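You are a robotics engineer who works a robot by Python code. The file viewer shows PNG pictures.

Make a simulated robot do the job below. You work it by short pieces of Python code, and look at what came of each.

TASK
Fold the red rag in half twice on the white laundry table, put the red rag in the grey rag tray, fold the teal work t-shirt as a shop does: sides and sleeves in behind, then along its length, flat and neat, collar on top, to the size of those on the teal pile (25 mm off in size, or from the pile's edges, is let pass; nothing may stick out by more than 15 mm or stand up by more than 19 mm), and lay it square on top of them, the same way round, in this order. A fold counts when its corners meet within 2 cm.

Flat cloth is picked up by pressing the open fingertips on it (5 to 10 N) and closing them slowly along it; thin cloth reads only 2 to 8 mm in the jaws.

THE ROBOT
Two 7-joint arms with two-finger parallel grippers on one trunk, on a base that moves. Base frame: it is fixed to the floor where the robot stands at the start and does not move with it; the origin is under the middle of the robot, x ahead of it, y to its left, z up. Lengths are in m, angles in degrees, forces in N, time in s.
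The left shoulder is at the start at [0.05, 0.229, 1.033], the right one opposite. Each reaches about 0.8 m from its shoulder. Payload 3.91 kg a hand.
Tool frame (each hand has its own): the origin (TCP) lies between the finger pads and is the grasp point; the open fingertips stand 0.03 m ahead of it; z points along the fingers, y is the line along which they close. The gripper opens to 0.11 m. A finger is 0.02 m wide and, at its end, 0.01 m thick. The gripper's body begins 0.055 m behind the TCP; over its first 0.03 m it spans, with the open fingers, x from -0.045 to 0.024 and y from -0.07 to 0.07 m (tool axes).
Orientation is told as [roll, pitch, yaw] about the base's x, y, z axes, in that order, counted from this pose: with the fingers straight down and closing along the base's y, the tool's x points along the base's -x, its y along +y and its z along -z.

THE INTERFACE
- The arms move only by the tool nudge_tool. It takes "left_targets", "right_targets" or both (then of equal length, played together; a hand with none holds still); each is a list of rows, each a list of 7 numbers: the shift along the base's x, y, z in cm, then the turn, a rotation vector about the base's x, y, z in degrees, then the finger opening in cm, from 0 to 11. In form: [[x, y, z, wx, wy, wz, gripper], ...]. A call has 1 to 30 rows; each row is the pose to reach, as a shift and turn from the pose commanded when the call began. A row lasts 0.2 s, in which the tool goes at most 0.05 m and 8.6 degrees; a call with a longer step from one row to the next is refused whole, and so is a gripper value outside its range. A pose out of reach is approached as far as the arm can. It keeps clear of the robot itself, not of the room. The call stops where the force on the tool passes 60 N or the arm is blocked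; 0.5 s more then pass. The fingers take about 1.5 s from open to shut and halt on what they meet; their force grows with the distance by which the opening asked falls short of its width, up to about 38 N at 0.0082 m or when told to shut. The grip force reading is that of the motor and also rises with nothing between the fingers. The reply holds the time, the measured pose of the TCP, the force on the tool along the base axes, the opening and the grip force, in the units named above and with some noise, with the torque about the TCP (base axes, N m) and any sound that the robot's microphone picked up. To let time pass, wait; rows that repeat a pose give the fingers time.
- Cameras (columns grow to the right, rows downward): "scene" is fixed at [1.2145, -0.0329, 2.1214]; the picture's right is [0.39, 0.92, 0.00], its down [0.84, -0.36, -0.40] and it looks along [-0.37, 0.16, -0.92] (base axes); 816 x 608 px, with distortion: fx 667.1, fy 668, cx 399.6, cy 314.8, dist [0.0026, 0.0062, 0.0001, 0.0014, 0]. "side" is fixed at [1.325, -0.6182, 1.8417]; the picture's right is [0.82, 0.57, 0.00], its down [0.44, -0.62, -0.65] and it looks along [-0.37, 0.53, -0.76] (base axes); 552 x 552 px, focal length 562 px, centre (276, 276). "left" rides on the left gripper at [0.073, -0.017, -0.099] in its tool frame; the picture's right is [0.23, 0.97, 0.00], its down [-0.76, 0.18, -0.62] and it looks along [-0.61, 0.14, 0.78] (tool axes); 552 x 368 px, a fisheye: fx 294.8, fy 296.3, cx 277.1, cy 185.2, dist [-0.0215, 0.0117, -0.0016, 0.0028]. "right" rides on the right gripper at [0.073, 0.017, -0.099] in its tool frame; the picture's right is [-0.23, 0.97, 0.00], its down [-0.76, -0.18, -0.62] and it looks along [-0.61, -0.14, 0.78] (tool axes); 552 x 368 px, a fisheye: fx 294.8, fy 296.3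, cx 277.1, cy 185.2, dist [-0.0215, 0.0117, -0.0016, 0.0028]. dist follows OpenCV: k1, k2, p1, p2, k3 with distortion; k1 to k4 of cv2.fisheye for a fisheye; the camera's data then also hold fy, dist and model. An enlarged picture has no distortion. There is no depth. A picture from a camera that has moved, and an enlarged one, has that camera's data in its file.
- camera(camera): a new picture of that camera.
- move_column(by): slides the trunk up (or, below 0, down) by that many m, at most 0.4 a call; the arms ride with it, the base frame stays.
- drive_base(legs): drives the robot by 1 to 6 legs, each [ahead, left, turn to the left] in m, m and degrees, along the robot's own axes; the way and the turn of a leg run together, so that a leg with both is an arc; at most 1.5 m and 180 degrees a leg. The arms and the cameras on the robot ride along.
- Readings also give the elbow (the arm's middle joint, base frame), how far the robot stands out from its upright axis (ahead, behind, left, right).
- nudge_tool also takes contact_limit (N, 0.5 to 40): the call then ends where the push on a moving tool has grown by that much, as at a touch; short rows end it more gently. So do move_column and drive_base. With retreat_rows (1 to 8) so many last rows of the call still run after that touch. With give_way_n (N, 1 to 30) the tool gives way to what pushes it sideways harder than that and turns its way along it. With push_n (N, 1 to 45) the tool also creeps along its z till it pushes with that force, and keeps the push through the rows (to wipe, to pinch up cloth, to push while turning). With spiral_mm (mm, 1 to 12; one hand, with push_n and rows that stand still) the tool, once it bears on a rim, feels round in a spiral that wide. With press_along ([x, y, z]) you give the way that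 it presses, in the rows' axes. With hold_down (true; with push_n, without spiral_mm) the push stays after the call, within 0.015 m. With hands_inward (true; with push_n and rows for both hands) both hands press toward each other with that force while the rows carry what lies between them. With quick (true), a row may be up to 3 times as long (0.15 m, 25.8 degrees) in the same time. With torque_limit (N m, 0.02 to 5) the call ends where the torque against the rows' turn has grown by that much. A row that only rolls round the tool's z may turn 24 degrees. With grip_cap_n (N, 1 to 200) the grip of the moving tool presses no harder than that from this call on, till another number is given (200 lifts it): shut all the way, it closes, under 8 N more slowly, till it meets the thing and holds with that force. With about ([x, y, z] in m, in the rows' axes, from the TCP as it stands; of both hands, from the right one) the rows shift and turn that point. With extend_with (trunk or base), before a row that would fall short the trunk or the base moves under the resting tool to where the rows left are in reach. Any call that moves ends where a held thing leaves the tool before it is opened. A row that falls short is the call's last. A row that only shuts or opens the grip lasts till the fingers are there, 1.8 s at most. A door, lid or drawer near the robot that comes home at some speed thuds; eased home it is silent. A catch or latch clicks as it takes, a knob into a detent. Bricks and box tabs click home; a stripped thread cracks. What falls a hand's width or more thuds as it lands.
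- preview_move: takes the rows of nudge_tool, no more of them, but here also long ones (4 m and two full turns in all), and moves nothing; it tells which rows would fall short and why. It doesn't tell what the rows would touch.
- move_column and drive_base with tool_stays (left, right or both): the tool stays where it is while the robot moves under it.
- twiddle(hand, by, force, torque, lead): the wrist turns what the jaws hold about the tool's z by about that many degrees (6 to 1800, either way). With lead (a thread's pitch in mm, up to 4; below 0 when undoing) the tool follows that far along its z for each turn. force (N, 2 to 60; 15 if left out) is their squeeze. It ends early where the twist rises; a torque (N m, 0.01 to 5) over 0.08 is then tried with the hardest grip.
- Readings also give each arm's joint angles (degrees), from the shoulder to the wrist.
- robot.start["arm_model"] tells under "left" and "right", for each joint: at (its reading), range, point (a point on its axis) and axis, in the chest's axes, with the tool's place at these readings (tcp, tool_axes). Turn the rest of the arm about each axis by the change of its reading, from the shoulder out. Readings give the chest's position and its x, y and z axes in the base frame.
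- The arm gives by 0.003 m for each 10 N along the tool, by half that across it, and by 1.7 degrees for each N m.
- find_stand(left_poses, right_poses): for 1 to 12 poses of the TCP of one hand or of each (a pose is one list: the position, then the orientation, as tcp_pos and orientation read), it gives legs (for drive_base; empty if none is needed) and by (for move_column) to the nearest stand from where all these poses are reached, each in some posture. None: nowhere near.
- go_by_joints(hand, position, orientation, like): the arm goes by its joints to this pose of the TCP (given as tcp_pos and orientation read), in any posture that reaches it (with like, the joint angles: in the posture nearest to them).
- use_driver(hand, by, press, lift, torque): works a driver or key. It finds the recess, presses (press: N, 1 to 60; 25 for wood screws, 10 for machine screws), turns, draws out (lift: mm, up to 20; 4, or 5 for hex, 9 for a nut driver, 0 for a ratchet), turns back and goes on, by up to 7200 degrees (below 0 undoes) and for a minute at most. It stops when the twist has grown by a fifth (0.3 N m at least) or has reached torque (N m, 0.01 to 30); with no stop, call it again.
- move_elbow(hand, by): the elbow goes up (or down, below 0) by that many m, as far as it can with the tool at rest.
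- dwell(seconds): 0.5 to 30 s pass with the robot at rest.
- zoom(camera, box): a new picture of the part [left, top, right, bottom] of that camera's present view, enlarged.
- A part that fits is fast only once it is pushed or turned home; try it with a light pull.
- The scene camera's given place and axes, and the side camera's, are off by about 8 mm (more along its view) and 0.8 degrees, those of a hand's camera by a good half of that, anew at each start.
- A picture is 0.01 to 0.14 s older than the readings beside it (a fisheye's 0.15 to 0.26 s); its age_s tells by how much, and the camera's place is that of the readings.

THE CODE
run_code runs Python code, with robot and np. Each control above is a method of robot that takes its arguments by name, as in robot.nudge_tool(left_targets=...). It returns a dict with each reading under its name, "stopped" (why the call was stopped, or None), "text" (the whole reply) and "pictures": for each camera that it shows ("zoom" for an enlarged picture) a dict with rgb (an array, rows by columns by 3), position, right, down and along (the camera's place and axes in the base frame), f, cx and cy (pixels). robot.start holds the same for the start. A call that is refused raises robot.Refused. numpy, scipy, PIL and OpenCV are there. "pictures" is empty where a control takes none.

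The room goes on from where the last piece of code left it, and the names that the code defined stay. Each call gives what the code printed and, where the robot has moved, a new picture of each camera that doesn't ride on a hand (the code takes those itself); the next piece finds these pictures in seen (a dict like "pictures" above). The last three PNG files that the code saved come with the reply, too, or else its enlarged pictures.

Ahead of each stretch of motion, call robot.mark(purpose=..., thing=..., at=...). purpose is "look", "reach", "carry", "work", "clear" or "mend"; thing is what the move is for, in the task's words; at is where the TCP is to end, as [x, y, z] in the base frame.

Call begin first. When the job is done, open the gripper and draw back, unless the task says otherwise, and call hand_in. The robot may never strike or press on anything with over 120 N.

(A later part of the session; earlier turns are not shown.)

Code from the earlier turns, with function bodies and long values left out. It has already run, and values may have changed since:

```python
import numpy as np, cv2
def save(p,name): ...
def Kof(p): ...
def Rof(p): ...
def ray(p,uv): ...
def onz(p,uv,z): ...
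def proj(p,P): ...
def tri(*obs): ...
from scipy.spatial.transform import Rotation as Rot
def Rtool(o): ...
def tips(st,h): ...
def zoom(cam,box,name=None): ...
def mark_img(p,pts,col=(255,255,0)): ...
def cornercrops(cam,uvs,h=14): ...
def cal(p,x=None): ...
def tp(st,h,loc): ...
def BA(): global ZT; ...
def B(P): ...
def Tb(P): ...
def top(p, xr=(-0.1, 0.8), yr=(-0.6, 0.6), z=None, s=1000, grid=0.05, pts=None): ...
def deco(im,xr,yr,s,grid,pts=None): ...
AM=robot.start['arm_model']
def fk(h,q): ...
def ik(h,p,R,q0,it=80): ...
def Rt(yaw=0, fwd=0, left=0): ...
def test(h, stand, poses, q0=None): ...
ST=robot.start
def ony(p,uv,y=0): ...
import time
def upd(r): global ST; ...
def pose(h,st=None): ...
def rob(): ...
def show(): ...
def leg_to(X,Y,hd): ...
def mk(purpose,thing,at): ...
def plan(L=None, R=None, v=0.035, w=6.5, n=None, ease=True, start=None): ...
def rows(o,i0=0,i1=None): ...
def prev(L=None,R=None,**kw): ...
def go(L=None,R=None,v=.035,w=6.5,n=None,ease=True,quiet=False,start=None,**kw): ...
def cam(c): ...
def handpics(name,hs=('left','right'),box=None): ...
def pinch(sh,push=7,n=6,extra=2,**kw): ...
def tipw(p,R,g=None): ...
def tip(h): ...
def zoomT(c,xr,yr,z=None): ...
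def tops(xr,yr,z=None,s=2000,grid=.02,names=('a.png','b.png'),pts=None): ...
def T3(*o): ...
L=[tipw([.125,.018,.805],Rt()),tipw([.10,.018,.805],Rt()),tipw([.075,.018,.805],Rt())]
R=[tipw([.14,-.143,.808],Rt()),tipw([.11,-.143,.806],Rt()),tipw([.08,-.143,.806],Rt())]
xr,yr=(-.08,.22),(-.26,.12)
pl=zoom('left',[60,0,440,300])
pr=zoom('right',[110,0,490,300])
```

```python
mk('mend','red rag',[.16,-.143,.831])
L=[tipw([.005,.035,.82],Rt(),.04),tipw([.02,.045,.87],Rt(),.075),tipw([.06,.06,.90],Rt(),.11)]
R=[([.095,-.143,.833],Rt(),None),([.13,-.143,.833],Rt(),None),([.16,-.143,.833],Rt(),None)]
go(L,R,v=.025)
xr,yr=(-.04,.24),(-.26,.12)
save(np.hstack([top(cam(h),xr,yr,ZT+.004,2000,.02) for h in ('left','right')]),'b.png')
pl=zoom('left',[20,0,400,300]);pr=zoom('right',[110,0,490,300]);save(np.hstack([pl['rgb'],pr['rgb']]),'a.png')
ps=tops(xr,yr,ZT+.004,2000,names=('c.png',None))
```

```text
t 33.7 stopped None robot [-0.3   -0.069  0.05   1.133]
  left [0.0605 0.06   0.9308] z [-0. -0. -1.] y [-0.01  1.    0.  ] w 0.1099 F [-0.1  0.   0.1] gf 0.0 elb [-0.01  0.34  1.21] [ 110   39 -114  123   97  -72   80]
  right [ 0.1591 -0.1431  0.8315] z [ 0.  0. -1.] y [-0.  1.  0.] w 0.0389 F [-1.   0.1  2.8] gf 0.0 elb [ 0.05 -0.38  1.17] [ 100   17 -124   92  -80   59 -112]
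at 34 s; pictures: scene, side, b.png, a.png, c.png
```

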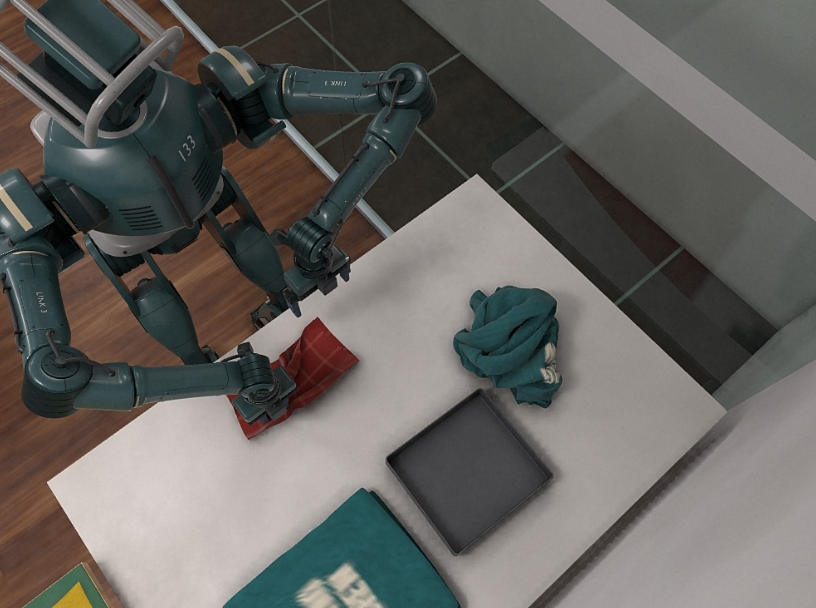

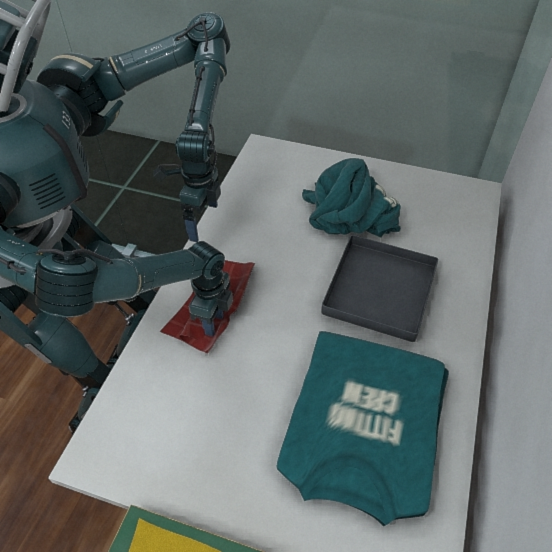

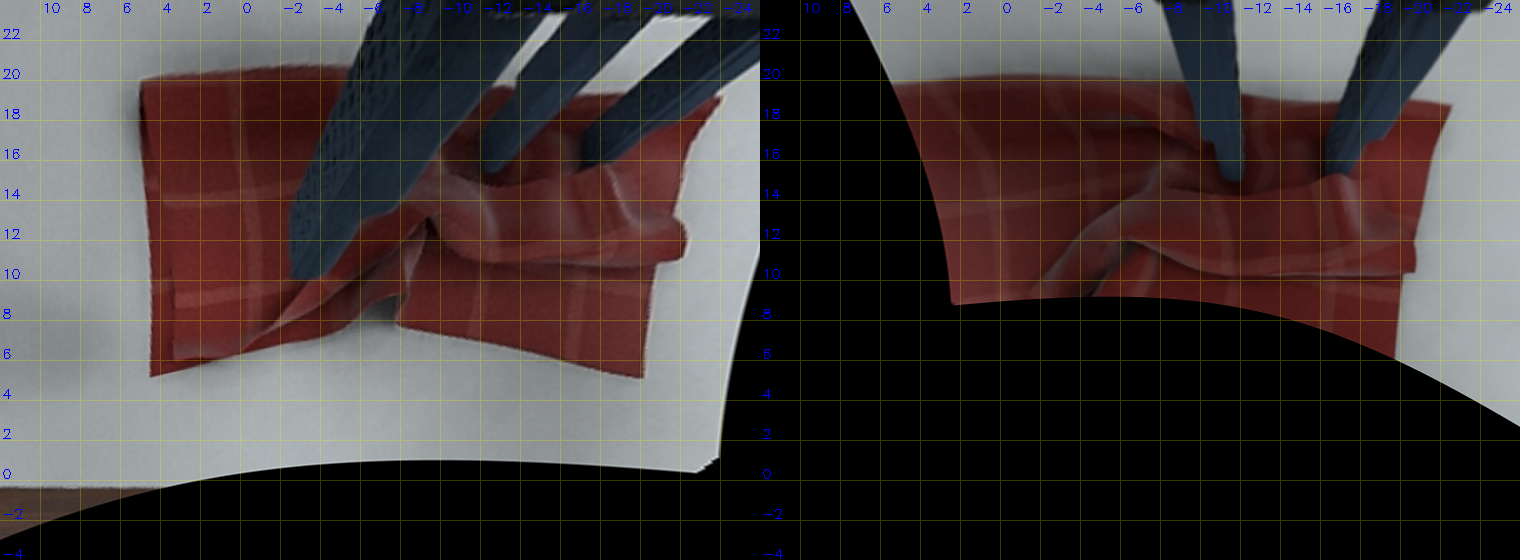

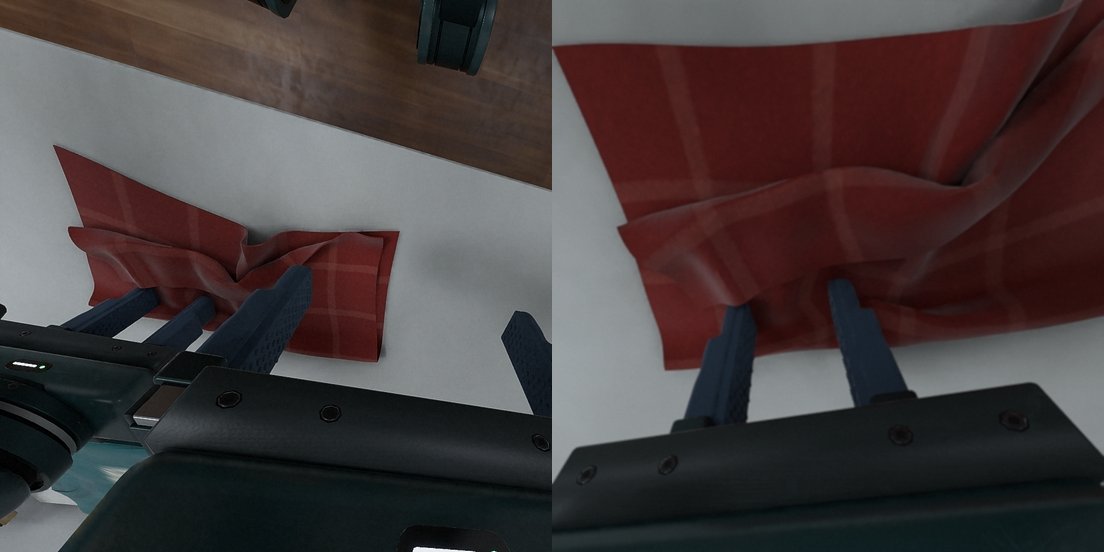

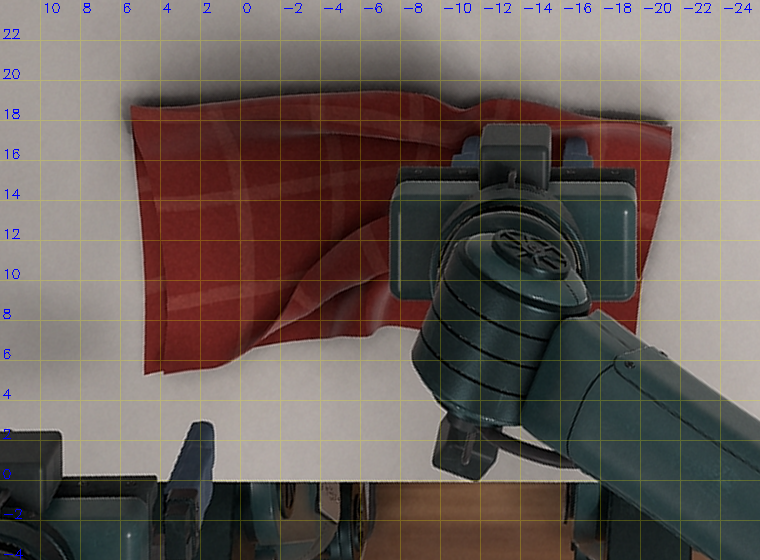

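```python
mk('mend','red rag',[.118,.025,.83])
L=[tipw([.11,.035,.86],Rt(-70),.085),tipw([.118,.025,.825],Rt(-90),.085),([.118,.025,.8295],Rt(-90),.085)]
prev(L,None);go(L,None)
go(None,[([.162,-.154,.8305],Rt(13),None)],n=5)
go(None,[tipw([.175,-.16,.825],Rt(8,-8),.04),tipw([.18,-.18,.855],Rt(0,-38),.04)])
xr,yr=(-.0,.24),(-.28,.1)
pl=zoom('left',[60,0,480,300]);pr=zoom('right',[90,0,490,300]);save(np.hstack([pl['rgb'],pr['rgb']]),'a.png')
ps=tops(xr,yr,ZT+.01,2500,names=('b.png','c.png'))
```

```text
18 rows; every row is in reach
t 37.5 stopped None robot [-0.3   -0.069  0.05   1.134]
  left [0.1179 0.0245 0.8313] z [ 0. -0. -1.] y [ 1. -0.  0.] w 0.0855 F [-0.   0.6  5.1] gf 0.1 elb [0.03 0.28 1.14] [  94   27 -116  104   88  -66  -14]
  right [ 0.1589 -0.1433  0.8316] z [ 0. -0. -1.] y [-0.  1. -0.] w 0.0393 F [-0.3  0.3  1.9] gf 0.5 elb [ 0.05 -0.38  1.18] [ 100   17 -124   92  -80   59 -112]
t 39.1 stopped None robot [-0.3   -0.069  0.05   1.134]
  left [0.118  0.0243 0.8313] z [ 0. -0. -1.] y [ 1. -0.  0.] w 0.0855 F [-0.6  0.1  6.6] gf 0.4 elb [0.03 0.28 1.14] [  94   27 -116  104   88  -66  -14]
  right [ 0.1632 -0.153   0.8315] z [-0.  0. -1.] y [-0.22  0.97  0.01] w 0.0393 F [-0.1  2.2  3.9] gf 0.6 elb [ 0.04 -0.39  1.17] [  99   19 -124   91  -80   59 -126]
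t 41.2 stopped None robot [-0.3   -0.069  0.05   1.134]
  left [0.118  0.0244 0.8312] z [ 0. -0. -1.] y [ 1. -0.  0.] w 0.0855 F [-0.7  0.6  7.1] gf 0.9 elb [0.03 0.28 1.14] [  94   27 -116  104   88  -66  -14]
  right [ 0.1977 -0.1813  0.8764] z [-0.62 -0.   -0.78] y [ 0.  1. -0.] w 0.0389 F [-0.3 -0.   0. ] gf 0.1 elb [ 0.06 -0.31  1.11] [  87    5 -116   37  -52  106 -150]
at 41 s; pictures: scene, side, a.png, b.png, c.png
```

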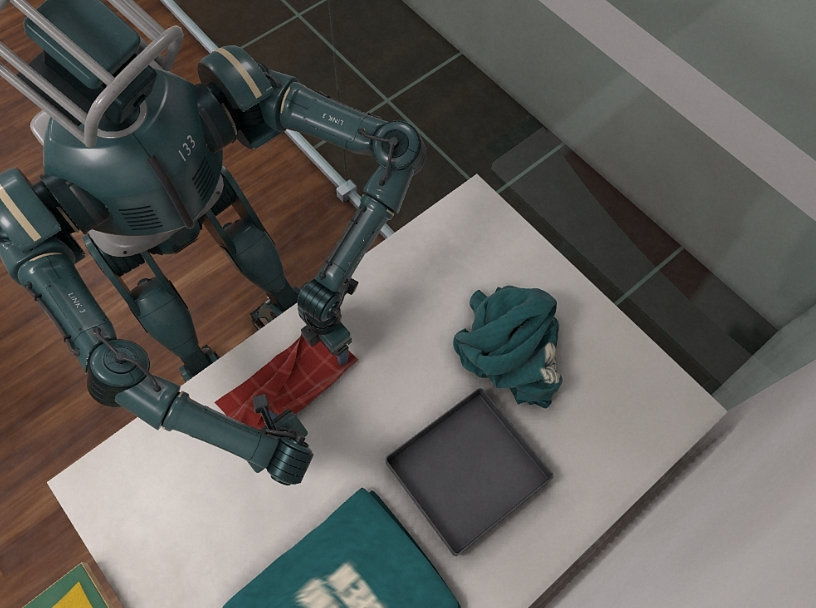

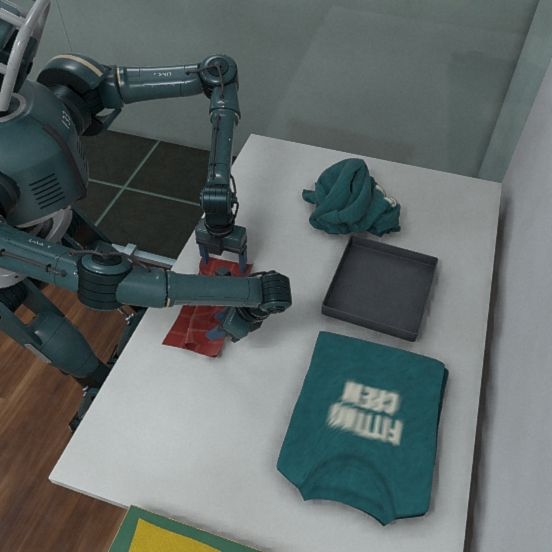

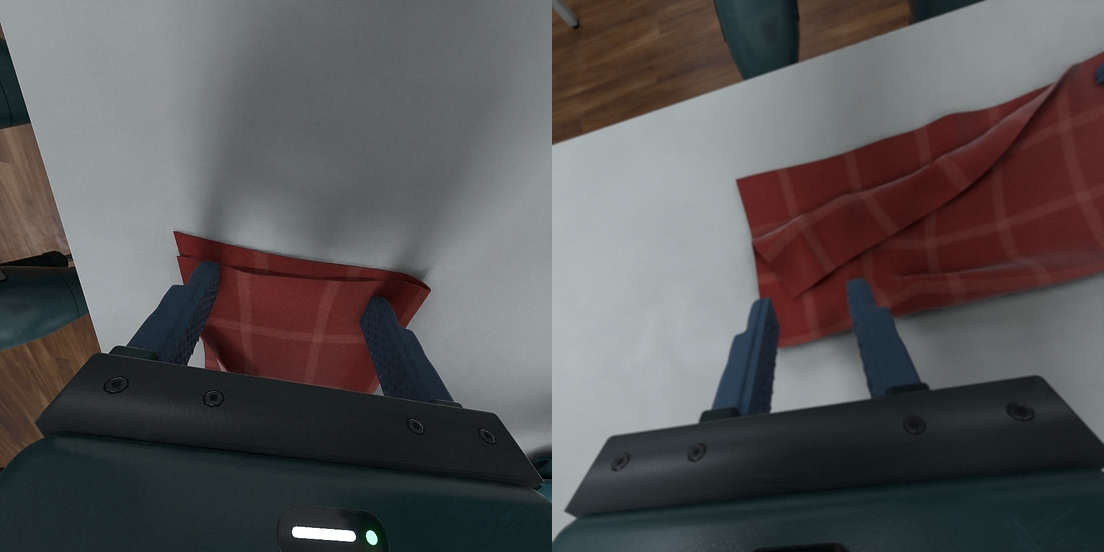

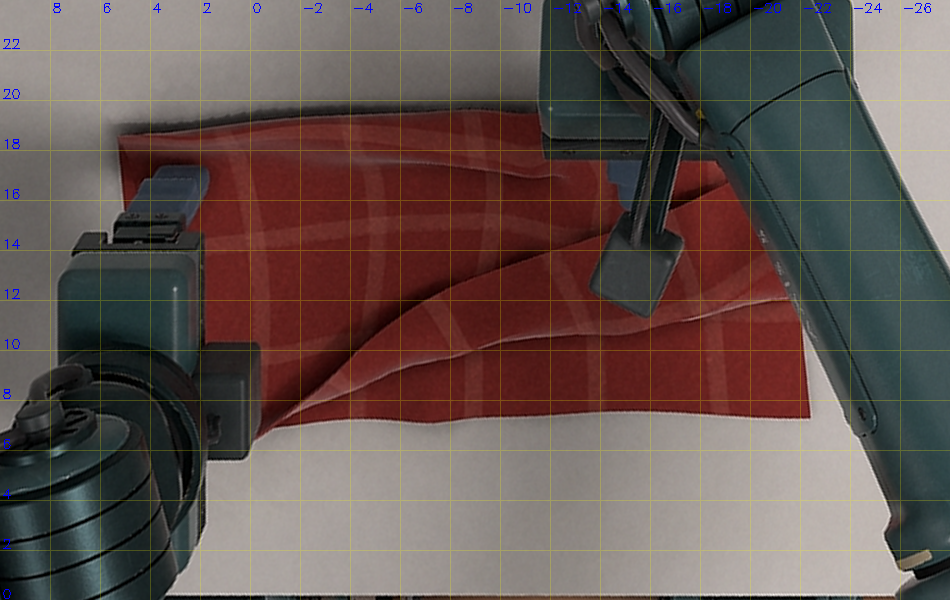

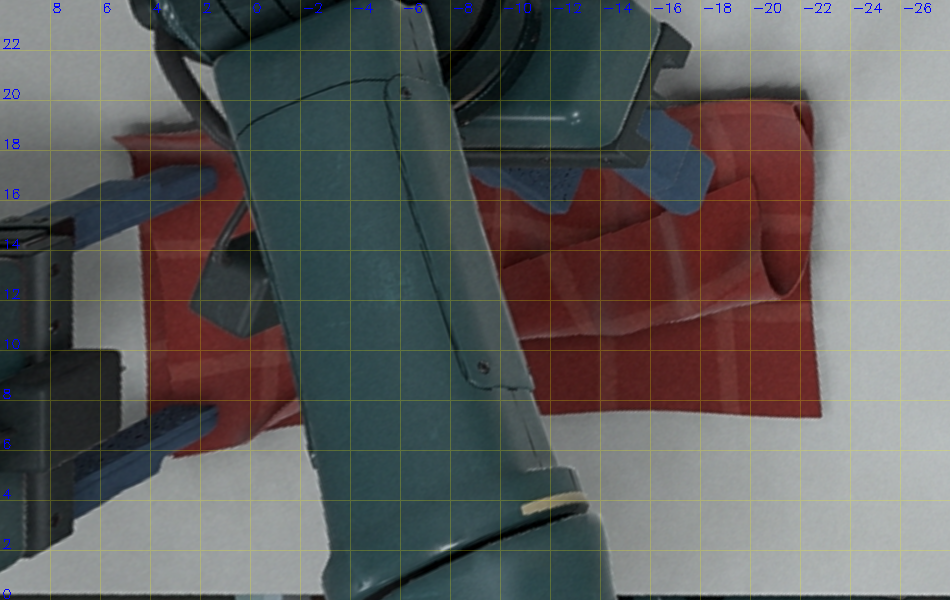

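```python
mk('mend','red rag',[.055,-.225,.836])
go(None,[tipw([.162,-.12,.835],Rt(15,-5),.02),tipw([.156,-.112,.806],Rt(20),.02),tipw([.135,-.135,.8055],Rt(20)),tipw([.112,-.165,.8055],Rt(20))],v=.014)
pr=zoom('right',[90,0,490,300]);pa=zoom('side',[140,245,270,375]);save(np.hstack([pr['rgb'],pa['rgb']]),'a.png')
```

```text
t 44.8 stopped None robot [-0.3   -0.069  0.05   1.133]
  left [0.118  0.0244 0.8313] z [ 0. -0. -1.] y [ 1. -0.  0.] w 0.0855 F [-0.6  0.4  6.6] gf 0.4 elb [0.03 0.28 1.14] [  94   27 -116  104   88  -66  -14]
  right [ 0.1124 -0.1653  0.8356] z [ 0.  0. -1.] y [-0.34  0.94  0.  ] w 0.0205 F [0.  0.4 0. ] gf 0.4 elb [ 0.03 -0.4   1.19] [ 104   23 -127  105  -85   56 -124]
at 45 s; pictures: scene, side, a.png
```

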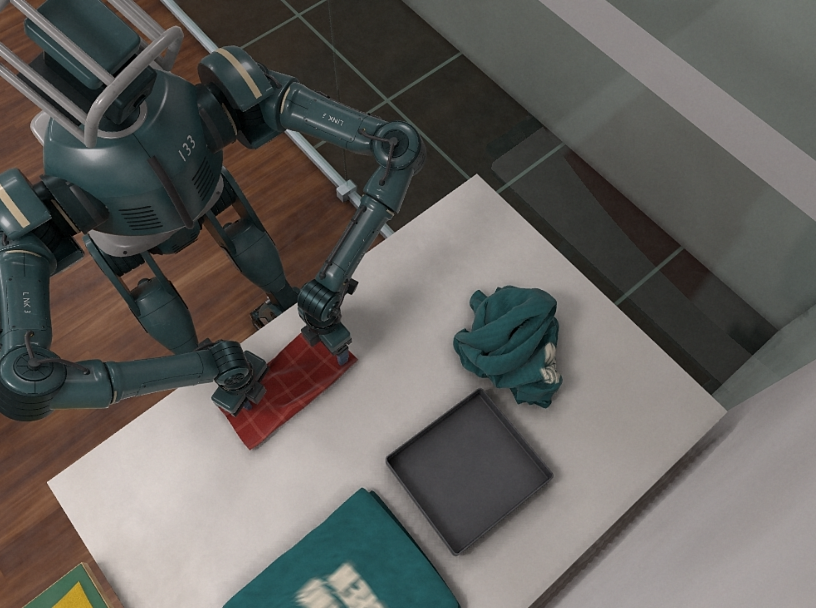

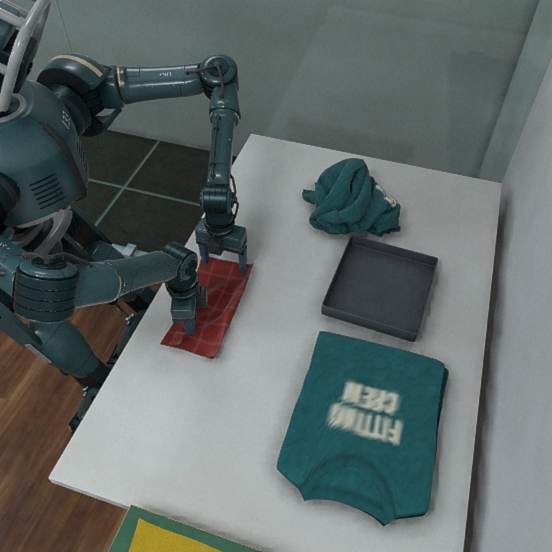

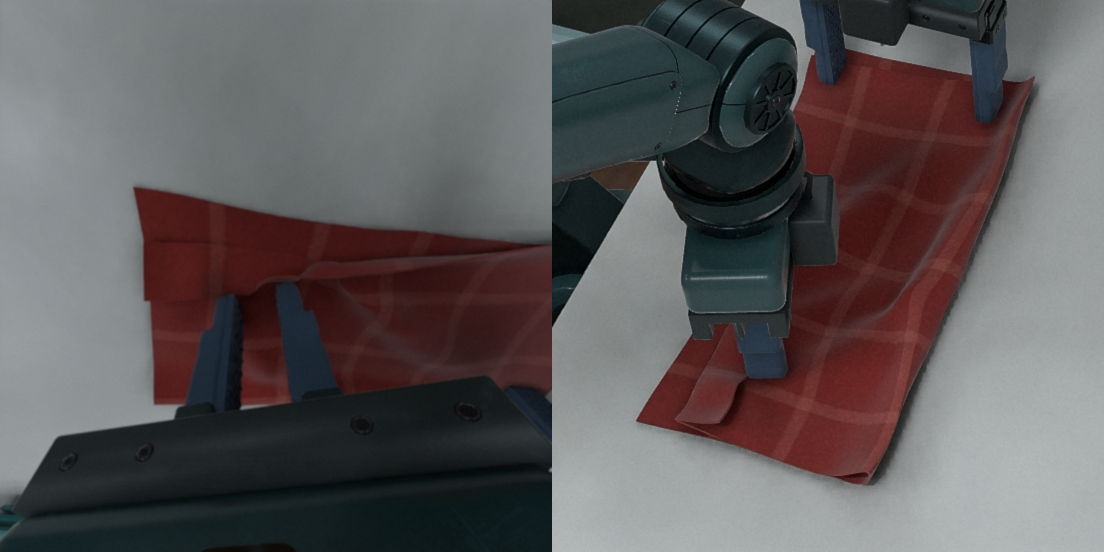

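```python
go(None,[tipw([.085,-.19,.8055],Rt(20)),tipw([.05,-.212,.8055],Rt(20)),tipw([.035,-.222,.812],Rt(20))],v=.014,quiet=True)
go(None,[tipw([.035,-.24,.85],Rt(20)),tipw([.06,-.28,.90],Rt(25),.036)],v=.03)
xr,yr=(.02,.24),(-.28,.1)
ps=tops(xr,yr,ZT+.004,2500,names=('a.png',None));pr=zoom('right',[150,0,500,260]);pa=zoom('side',[140,245,270,375]);save(np.hstack([pr['rgb'],pa['rgb']]),'b.png')
```

```text
t 48.5 stopped None robot [-0.3   -0.069  0.05   1.133]
  left [0.118  0.0244 0.8312] z [ 0. -0. -1.] y [ 1. -0.  0.] w 0.0855 F [-0.8  0.5  7. ] gf 0.1 elb [0.03 0.28 1.14] [  94   27 -116  104   88  -66  -14]
  right [ 0.0598 -0.2806  0.9305] z [ 0. -0. -1.] y [-0.42  0.91 -0.  ] w 0.0356 F [-0.2  0.2 -0.4] gf 0.1 elb [-0.07 -0.53  1.22] [ 118   52 -125  126  -83   70 -137]
at 48 s; pictures: scene, side, a.png, b.png
```

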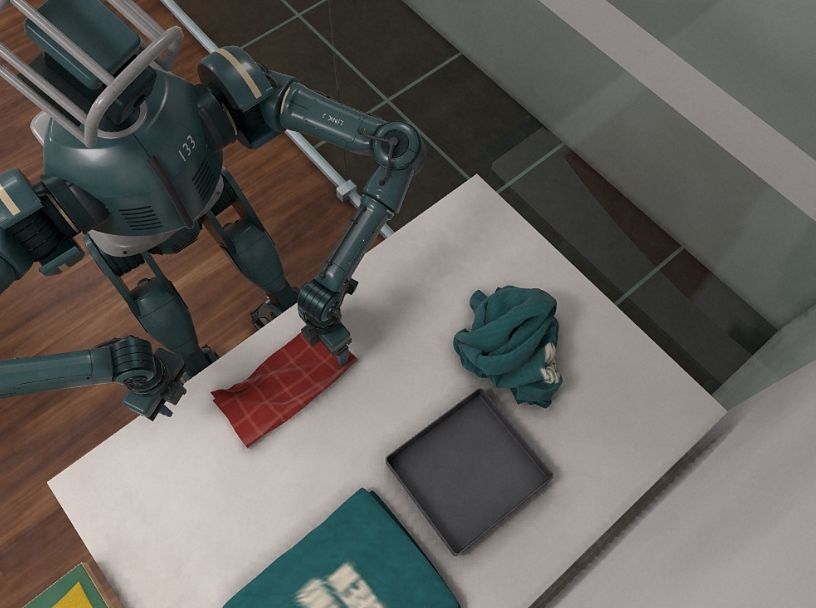

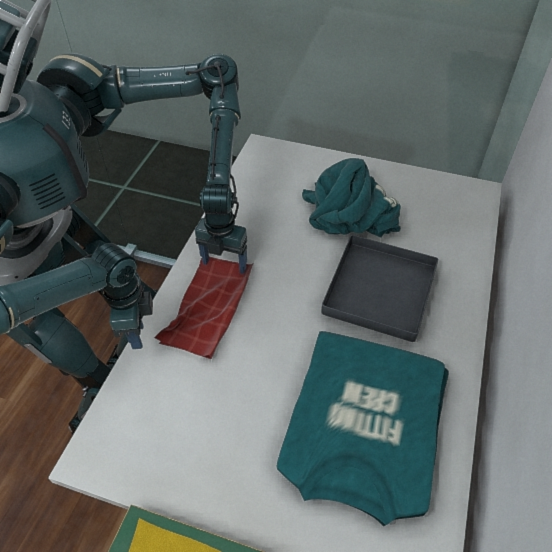

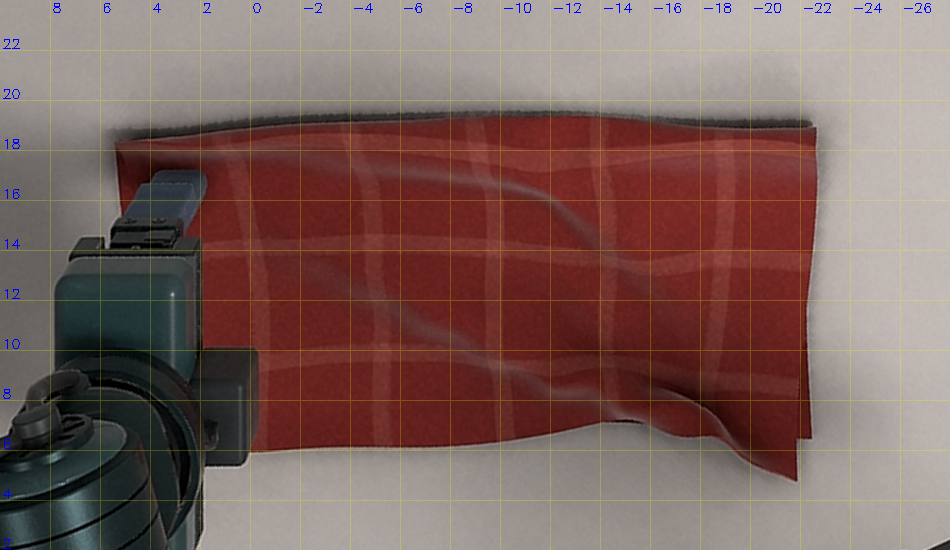

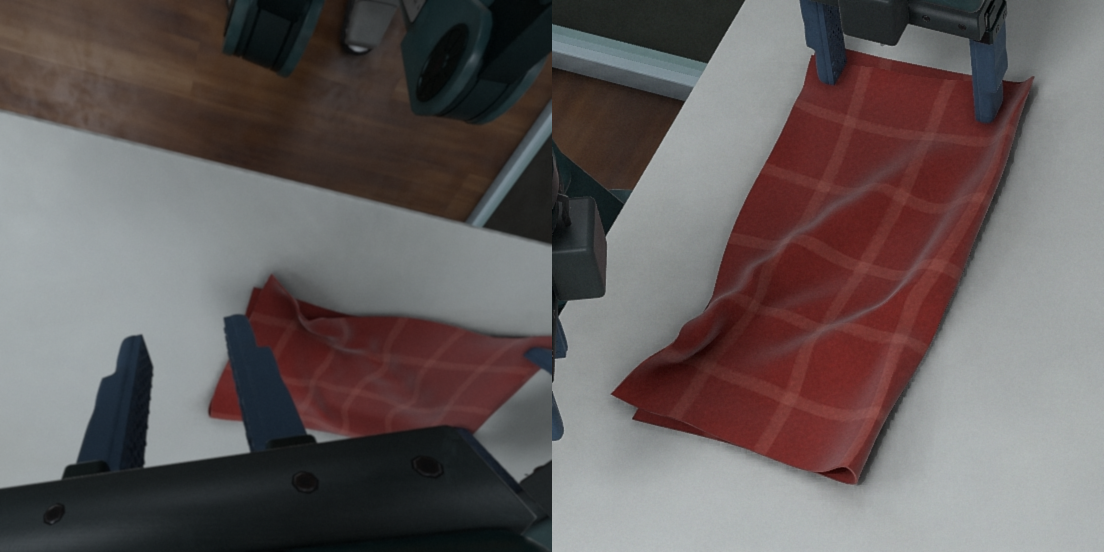

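```python
mk('mend','red rag',[.052,-.19,.832])
go(None,[tipw([.03,-.215,.84],Rt(5),.03),tipw([.028,-.19,.808],Rt(0),.03),tipw([.036,-.19,.802],Rt(0)),tipw([.053,-.19,.802],Rt(0))],v=.02)
pr=zoom('right',[150,0,500,260]);pa=zoom('side',[140,275,240,375]);save(np.hstack([pr['rgb'],pa['rgb']]),'b.png')
```

```text
t 50.8 stopped None robot [-0.3   -0.069  0.05   1.132]
  left [0.118  0.0244 0.8312] z [ 0. -0. -1.] y [ 1. -0.  0.] w 0.0855 F [-0.3  0.6  7. ] gf 0.3 elb [0.03 0.28 1.14] [  94   27 -116  104   88  -66  -14]
  right [ 0.0538 -0.19    0.8309] z [-0. -0. -1.] y [-0.  1. -0.] w 0.0297 F [-0.5  0.1 -0.2] gf 0.1 elb [ 0.02 -0.44  1.18] [ 101   31 -126  119  -96   60  -94]
at 51 s; pictures: scene, side, b.png
```

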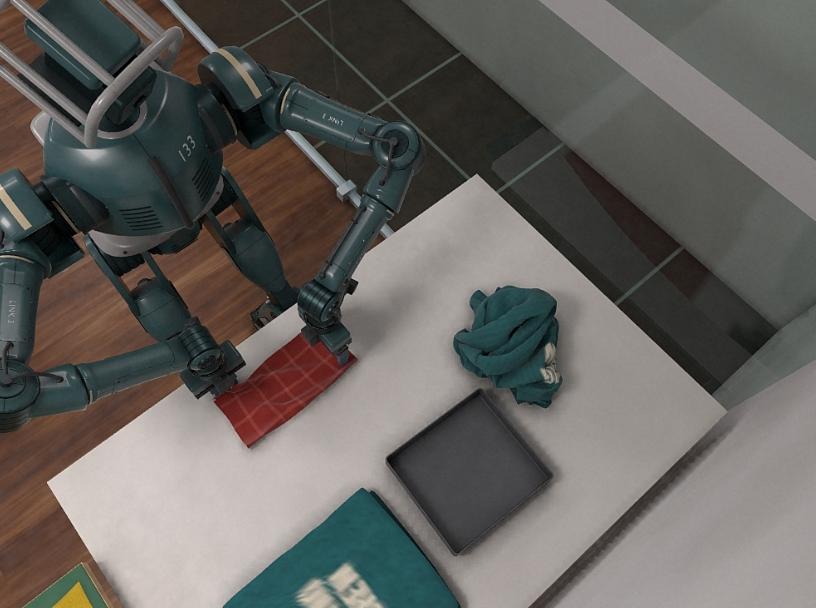

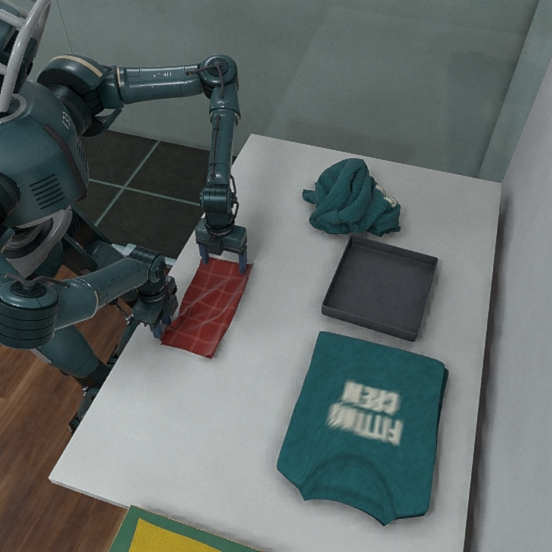

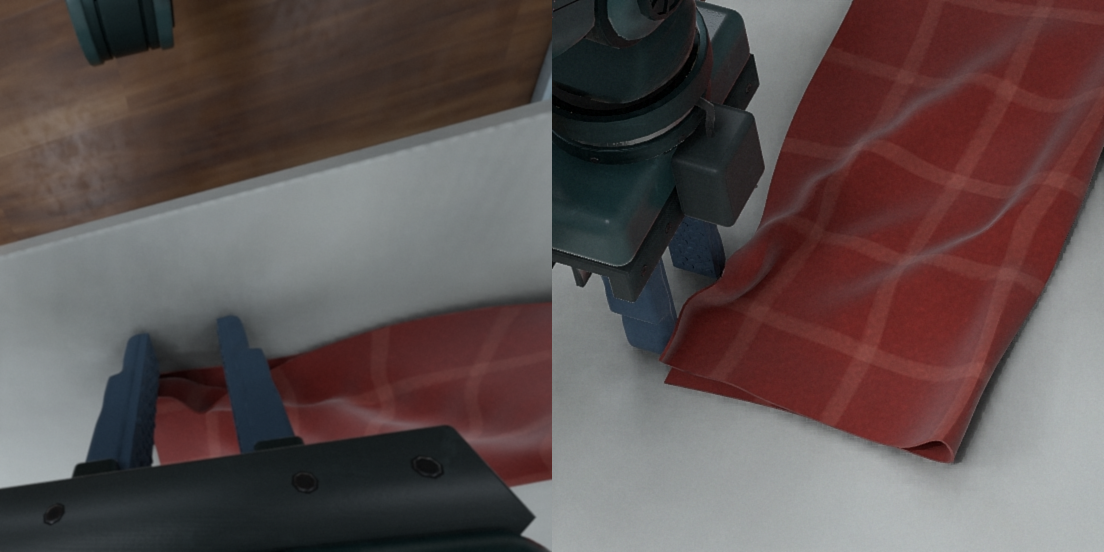

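```python
for stand in [(-.26,0,0,1.133),(-.27,-.02,0,1.133)]:
    print(stand)
    test('right',stand,[tipw([.125,-.22,.86],Rt(-90,0,50))[:2],tipw([.125,-.206,.80],Rt(-90,0,55))[:2],tipw([.125,-.08,.91],Rt(-90,0,0))[:2],tipw([.12,.01,.83],Rt(-90,0,-48))[:2],tipw([.12,.06,.83],Rt(-90,0,-48))[:2]])
```

```text
(-0.26, 0, 0, 1.133)
right [ 0.12 -0.24  0.88] err 0.000 [  93.   75. -119.  107.  -40.   49.  -90.] elbow [-0.11 -0.52  1.13]
right [ 0.12 -0.23  0.82] err 0.000 [  80.   69. -117.  100.  -28.   44. -107.] elbow [-0.08 -0.51  1.1 ]
right [ 0.12 -0.08  0.94] err 0.000 [ 125.   20. -129.  114.  -66.   56.  -15.] elbow [ 0.04 -0.32  1.29]
right [0.12 0.03 0.85] err 0.007 [  86.  -20. -116.   65.  -87.  112.   -5.] elbow [ 0.07 -0.11  1.1 ]
right [0.12 0.08 0.85] err 0.040 [  82.  -20. -109.   62.  -94.  112.   -6.] elbow [ 0.07 -0.11  1.09]
(-0.27, -0.02, 0, 1.133)
right [ 0.12 -0.24  0.88] err 0.000 [  92.   71. -117.  107.  -40.   47.  -87.] elbow [-0.1  -0.54  1.13]
right [ 0.12 -0.23  0.82] err 0.000 [  78.   66. -115.   99.  -29.   42. -104.] elbow [-0.08 -0.52  1.1 ]
right [ 0.12 -0.08  0.94] err 0.000 [ 125.   15. -130.  110.  -62.   55.  -17.] elbow [ 0.04 -0.31  1.3 ]
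right [0.12 0.03 0.85] err 0.021 [  84.  -20. -113.   62.  -91.  112.   -8.] elbow [ 0.06 -0.13  1.09]
right [0.12 0.08 0.85] err 0.055 [  80.  -20. -106.   60.  -98.  112.   -8.] elbow [ 0.06 -0.12  1.08]
at 51 s; pictures: none, as the robot has not moved
```

```python
def chk(h,stand,poses,q0=None,steps=4):
    q=np.array(ST[h+'_joint angles'] if q0 is None else q0,float);Rs=Rot.from_euler('z',stand[2],degrees=True).as_matrix();o=np.array([stand[0],stand[1],stand[3]]);E=[];M=[];rg=np.array(AM[h]['range']);EL=[]
    for p,R in poses:
        pt,Rg=Rs.T@(np.array(p)-o),Rs.T@R;P0,Rr0,_,_=fk(h,q);rv=Rot.from_matrix(Rg@Rr0.T).as_rotvec()
        for s in np.linspace(0,1,steps+1)[1:]: q,e,el=ik(h,P0+(pt-P0)*s,Rot.from_rotvec(rv*s).as_matrix()@Rr0,q,it=25)
        E.append(e);M.append(np.minimum(q-rg[:,0],rg[:,1]-q).min());EL.append(Rs@el+o)
    return max(E),min(M),q,np.array(EL)
P=[tipw([.125,-.206,.80],Rt(-90,0,55))[:2],tipw([.125,-.08,.91],Rt(-90,0,0))[:2],tipw([.12,.025,.83],Rt(-90,0,-48))[:2]]
t0=time.time()
for X,Y,hd,z in [(-.28,.03,0,1.133),(-.28,.06,0,1.133),(-.28,.06,0,1.22),(-.28,0,15,1.133),(-.28,0,15,1.22),(-.28,-.03,25,1.133),(-.3,0,25,1.133),(-.28,-.07,35,1.133),(-.28,.02,0,1.25)]:
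    e,m,q,el=chk('right',(X,Y,hd,z),P);print((X,Y,hd,z),round(e,3),round(m),q.round())
print(time.time()-t0)
```

```text
(-0.28, 0.03, 0, 1.133) 0.0 3 [  86.  -20. -119.   62.  -87.  112.  -10.]
(-0.28, 0.06, 0, 1.133) 0.0 5 [  93.  -18. -127.   70.  -79.  104.   -8.]
(-0.28, 0.06, 0, 1.22) 0.0 4 [  76.  -19. -126.   57.  -93.  104.  -10.]
(-0.28, 0, 15, 1.133) 0.0 11 [  94.  -10. -127.   72.  -72.  104.    0.]
(-0.28, 0, 15, 1.22) 0.0 10 [  81.  -13. -131.   60.  -79.  100.   -2.]
(-0.28, -0.03, 25, 1.133) 0.0 9 [  92.   -0. -123.   76.  -73.  106.    7.]
(-0.3, 0, 25, 1.133) 0.0 9 [  92.    6. -122.   80.  -77.  106.    6.]
(-0.28, -0.07, 35, 1.133) 0.0 7 [  89.    8. -119.   78.  -74.  108.   12.]
(-0.28, 0.02, 0, 1.25) 0.014 3 [  59.  -20. -103.   44. -125.  112.  -19.]
0.10560035705566406
at 51 s; pictures: none, as the robot has not moved
```

```python
mk('clear','red rag',[.12,.2,1.05])
L=[([.118,.025,.86],Rt(-90),None),([.12,.08,.96],Rt(-75),None),([.13,.2,1.05],Rt(-50),None)]
R=[tipw([.043,-.19,.812],Rt(0),.03),tipw([.06,-.23,.88],Rt(-25,0,10),.036),tipw([.10,-.29,.90],Rt(-60,0,25),.038)]
go(L,R)
mk('reach','red rag',[.125,-.23,.85])
r=upd(robot.drive_base(legs=[leg_to(-.28,-.01,15)]));show()
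xr,yr=(.02,.24),(-.28,.1)
ps=tops(xr,yr,ZT+.004,2500,names=('a.png','b.png'))
```

```text
t 53.9 stopped None robot [-0.3   -0.069  0.05   1.133]
  left [0.1299 0.2001 1.0475] z [-0.01 -0.   -1.  ] y [ 0.77  0.64 -0.01] w 0.0855 F [ 0.1 -0.1  0.1] gf 0.0 elb [-0.09  0.41  1.22] [ 121   56 -110  106  108  -92   -3]
  right [ 0.1002 -0.3023  0.9278] z [-0.    0.42 -0.91] y [0.87 0.45 0.21] w 0.0356 F [-0.4  0.1 -0.1] gf 0.1 elb [-0.12 -0.58  1.17] [ 110   66 -120  114  -68   60  -82]
t 55.0 stopped None robot [-0.283 -0.012 15.05   1.133]
  left [0.065  0.3653 1.0463] z [-0.   -0.01 -1.  ] y [ 0.57  0.82 -0.01] w 0.0855 F [-0.3  0.4 -0.2] gf 0.0 elb [-0.2   0.51  1.22] [ 121   57 -110  106  108  -92   -3]
  right [ 0.1662 -0.1282  0.928 ] z [-0.11  0.4  -0.91] y [0.72 0.67 0.2 ] w 0.0356 F [-0.4  0.5  0. ] gf 0.1 elb [ 0.03 -0.45  1.17] [ 110   66 -120  114  -68   60  -82]
at 55 s; pictures: scene, side, a.png, b.png
```

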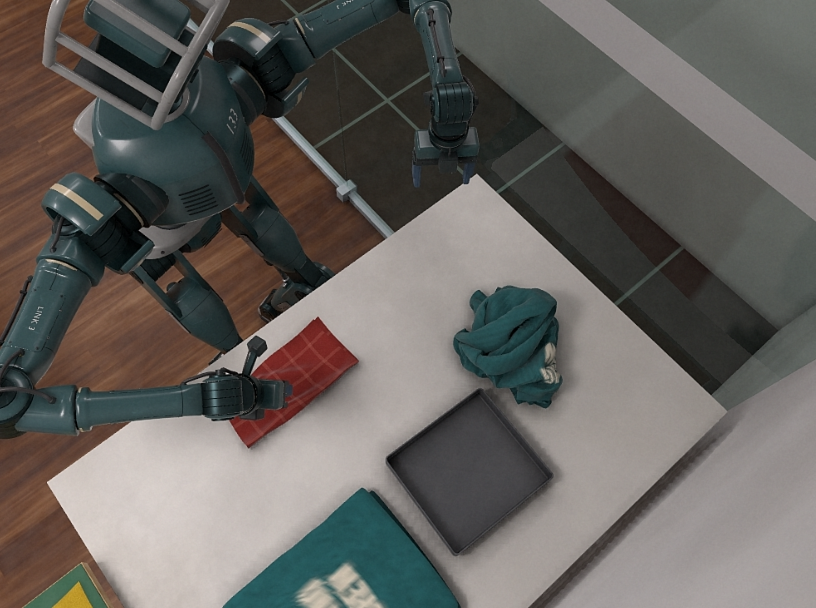

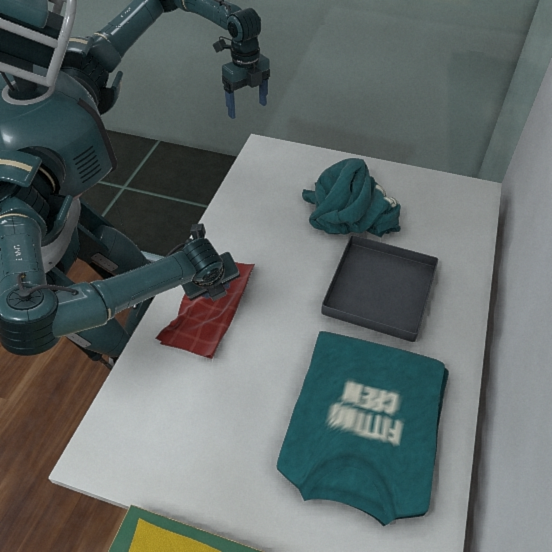

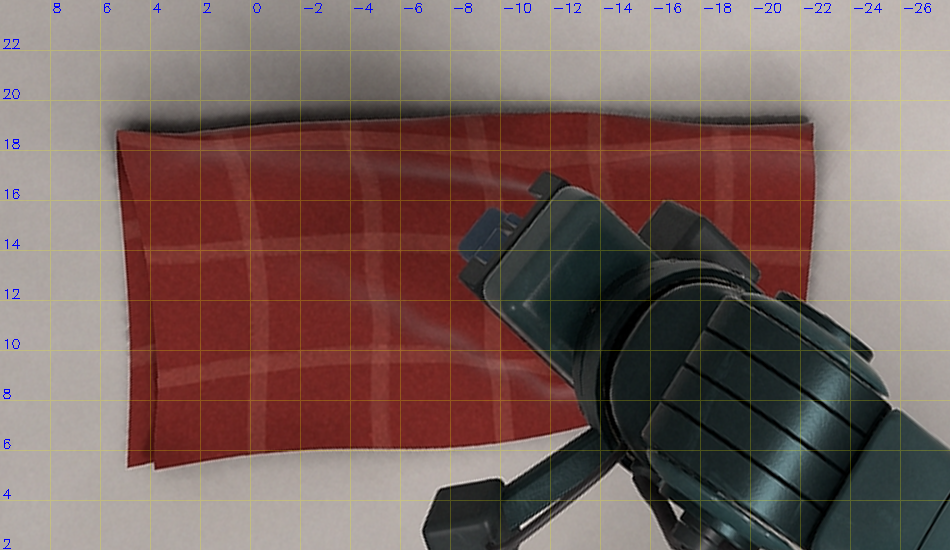

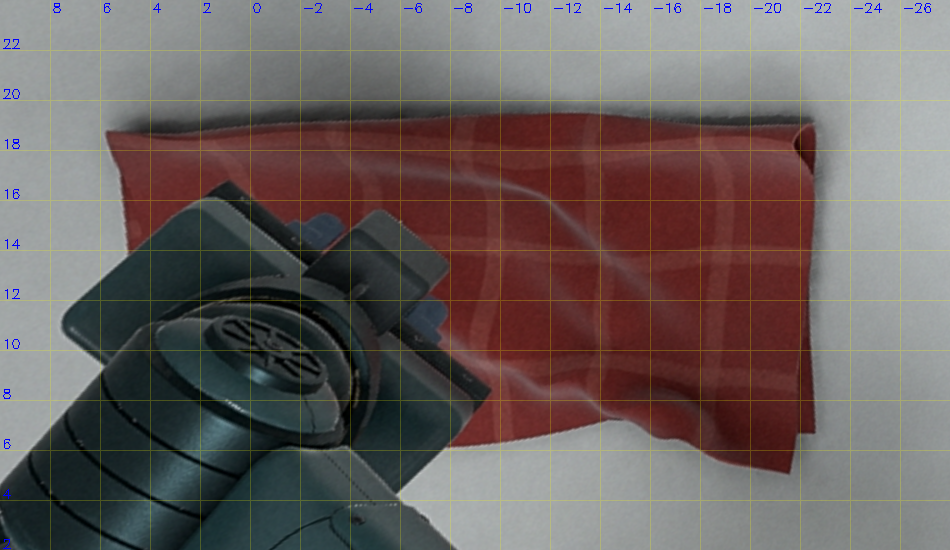

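```python
mk('mend','red rag',[.097,-.203,.834])
Rr=Rt(-90,1.2)
L=[([.16,.345,1.07],Rt(-35),None),([.22,.33,1.09],Rt(-20),None),([.22,.33,1.09],Rt(-20),None)]
R=[tipw([.11,-.195,.865],Rt(-80,1,4),.09),tipw([.096,-.203,.825],Rr,.104),tipw([.096,-.203,.8045],Rr,.104)]
prev(L,R);go(L,R,v=.03)
go(None,[tipw([.111,-.203,.8045],Rr,.074)],n=5)
pr=zoom('right',[60,0,500,300]);pa=zoom('side',[140,275,240,375]);save(np.hstack([pr['rgb'],pa['rgb']]),'b.png')
```

```text
12 rows; every row is in reach
t 57.8 stopped None robot [-0.283 -0.012 15.05   1.133]
  left [0.2207 0.3279 1.0909] z [-0.  0. -1.] y [0.34 0.94 0.  ] w 0.0855 F [-0.  -0.1 -0.1] gf 0.0 elb [-0.07  0.4   1.25] [ 115   26 -108   62  113  -95   -2]
  right [ 0.0949 -0.2048  0.8341] z [ 0.02  0.01 -1.  ] y [1.   0.   0.02] w 0.104 F [-0.2  0.1  0.1] gf 0.0 elb [ 0.01 -0.47  1.14] [  98   72 -124  132 -108   68  -13]
t 59.0 stopped None robot [-0.283 -0.012 15.05   1.133]
  left [0.2207 0.3278 1.0907] z [-0.  0. -1.] y [0.34 0.94 0.  ] w 0.0855 F [-0.2  0.1  0. ] gf 0.0 elb [-0.07  0.4   1.25] [ 115   26 -108   62  113  -95   -2]
  right [ 0.1108 -0.2031  0.8342] z [ 0.02 -0.   -1.  ] y [ 1.   -0.    0.02] w 0.0742 F [-0.6 -0.  -0.1] gf 0.0 elb [ 0.01 -0.46  1.14] [  98   71 -123  128 -106   68  -15]
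at 59 s; pictures: scene, side, b.png
```

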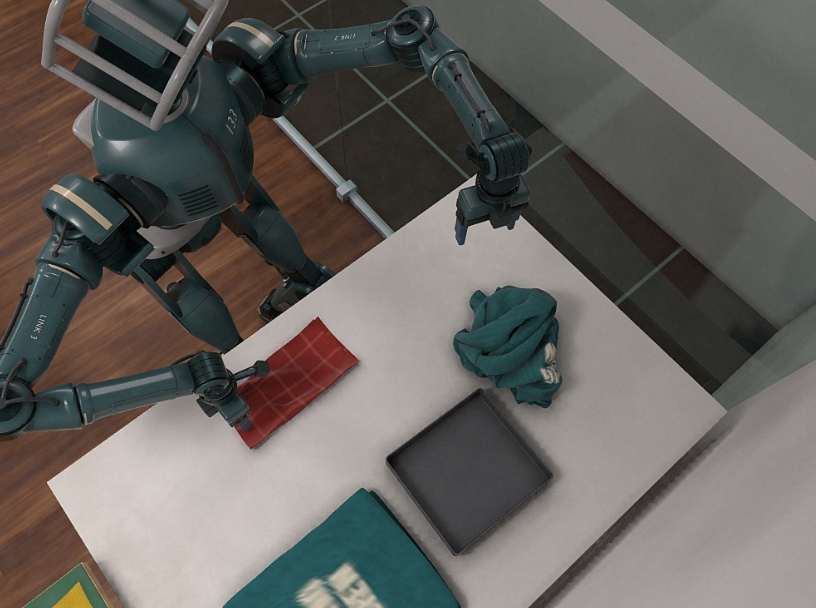

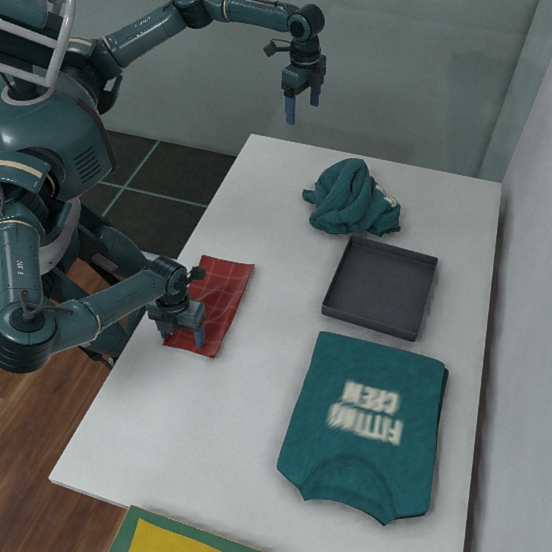

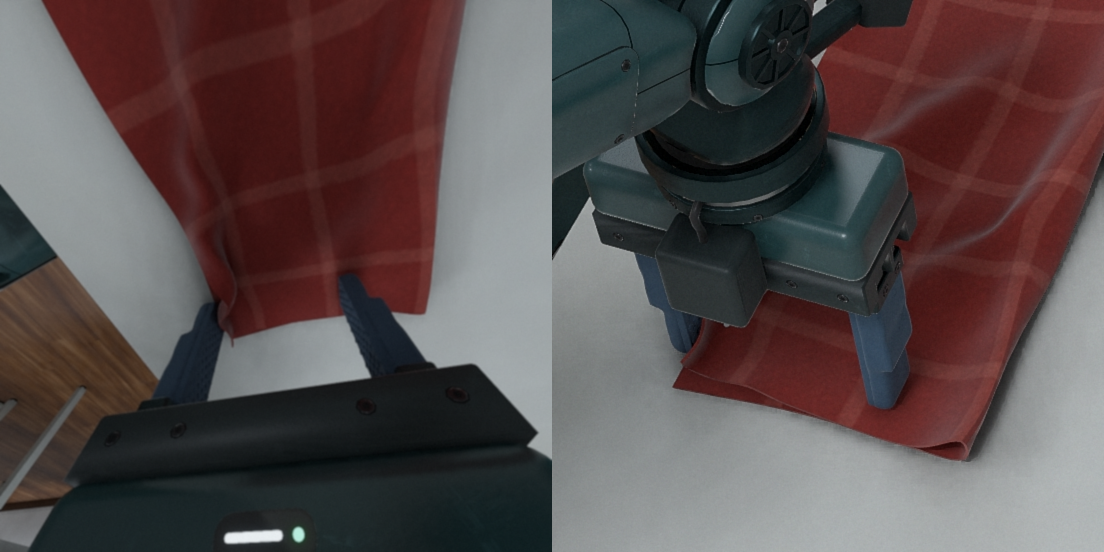

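```python
xr,yr=(.03,.22),(-.25,-.12)
pr=zoom('right',[150,90,420,230]);pa=zoom('side',[140,290,232,382])
save(np.hstack([top(pr,xr,yr,ZT+.002,4000,.01),top(pa,xr,yr,ZT+.002,4000,.01)]),'a.png');save(pr,'b.png')
```

```text
at 59 s; pictures: a.png, b.png
```

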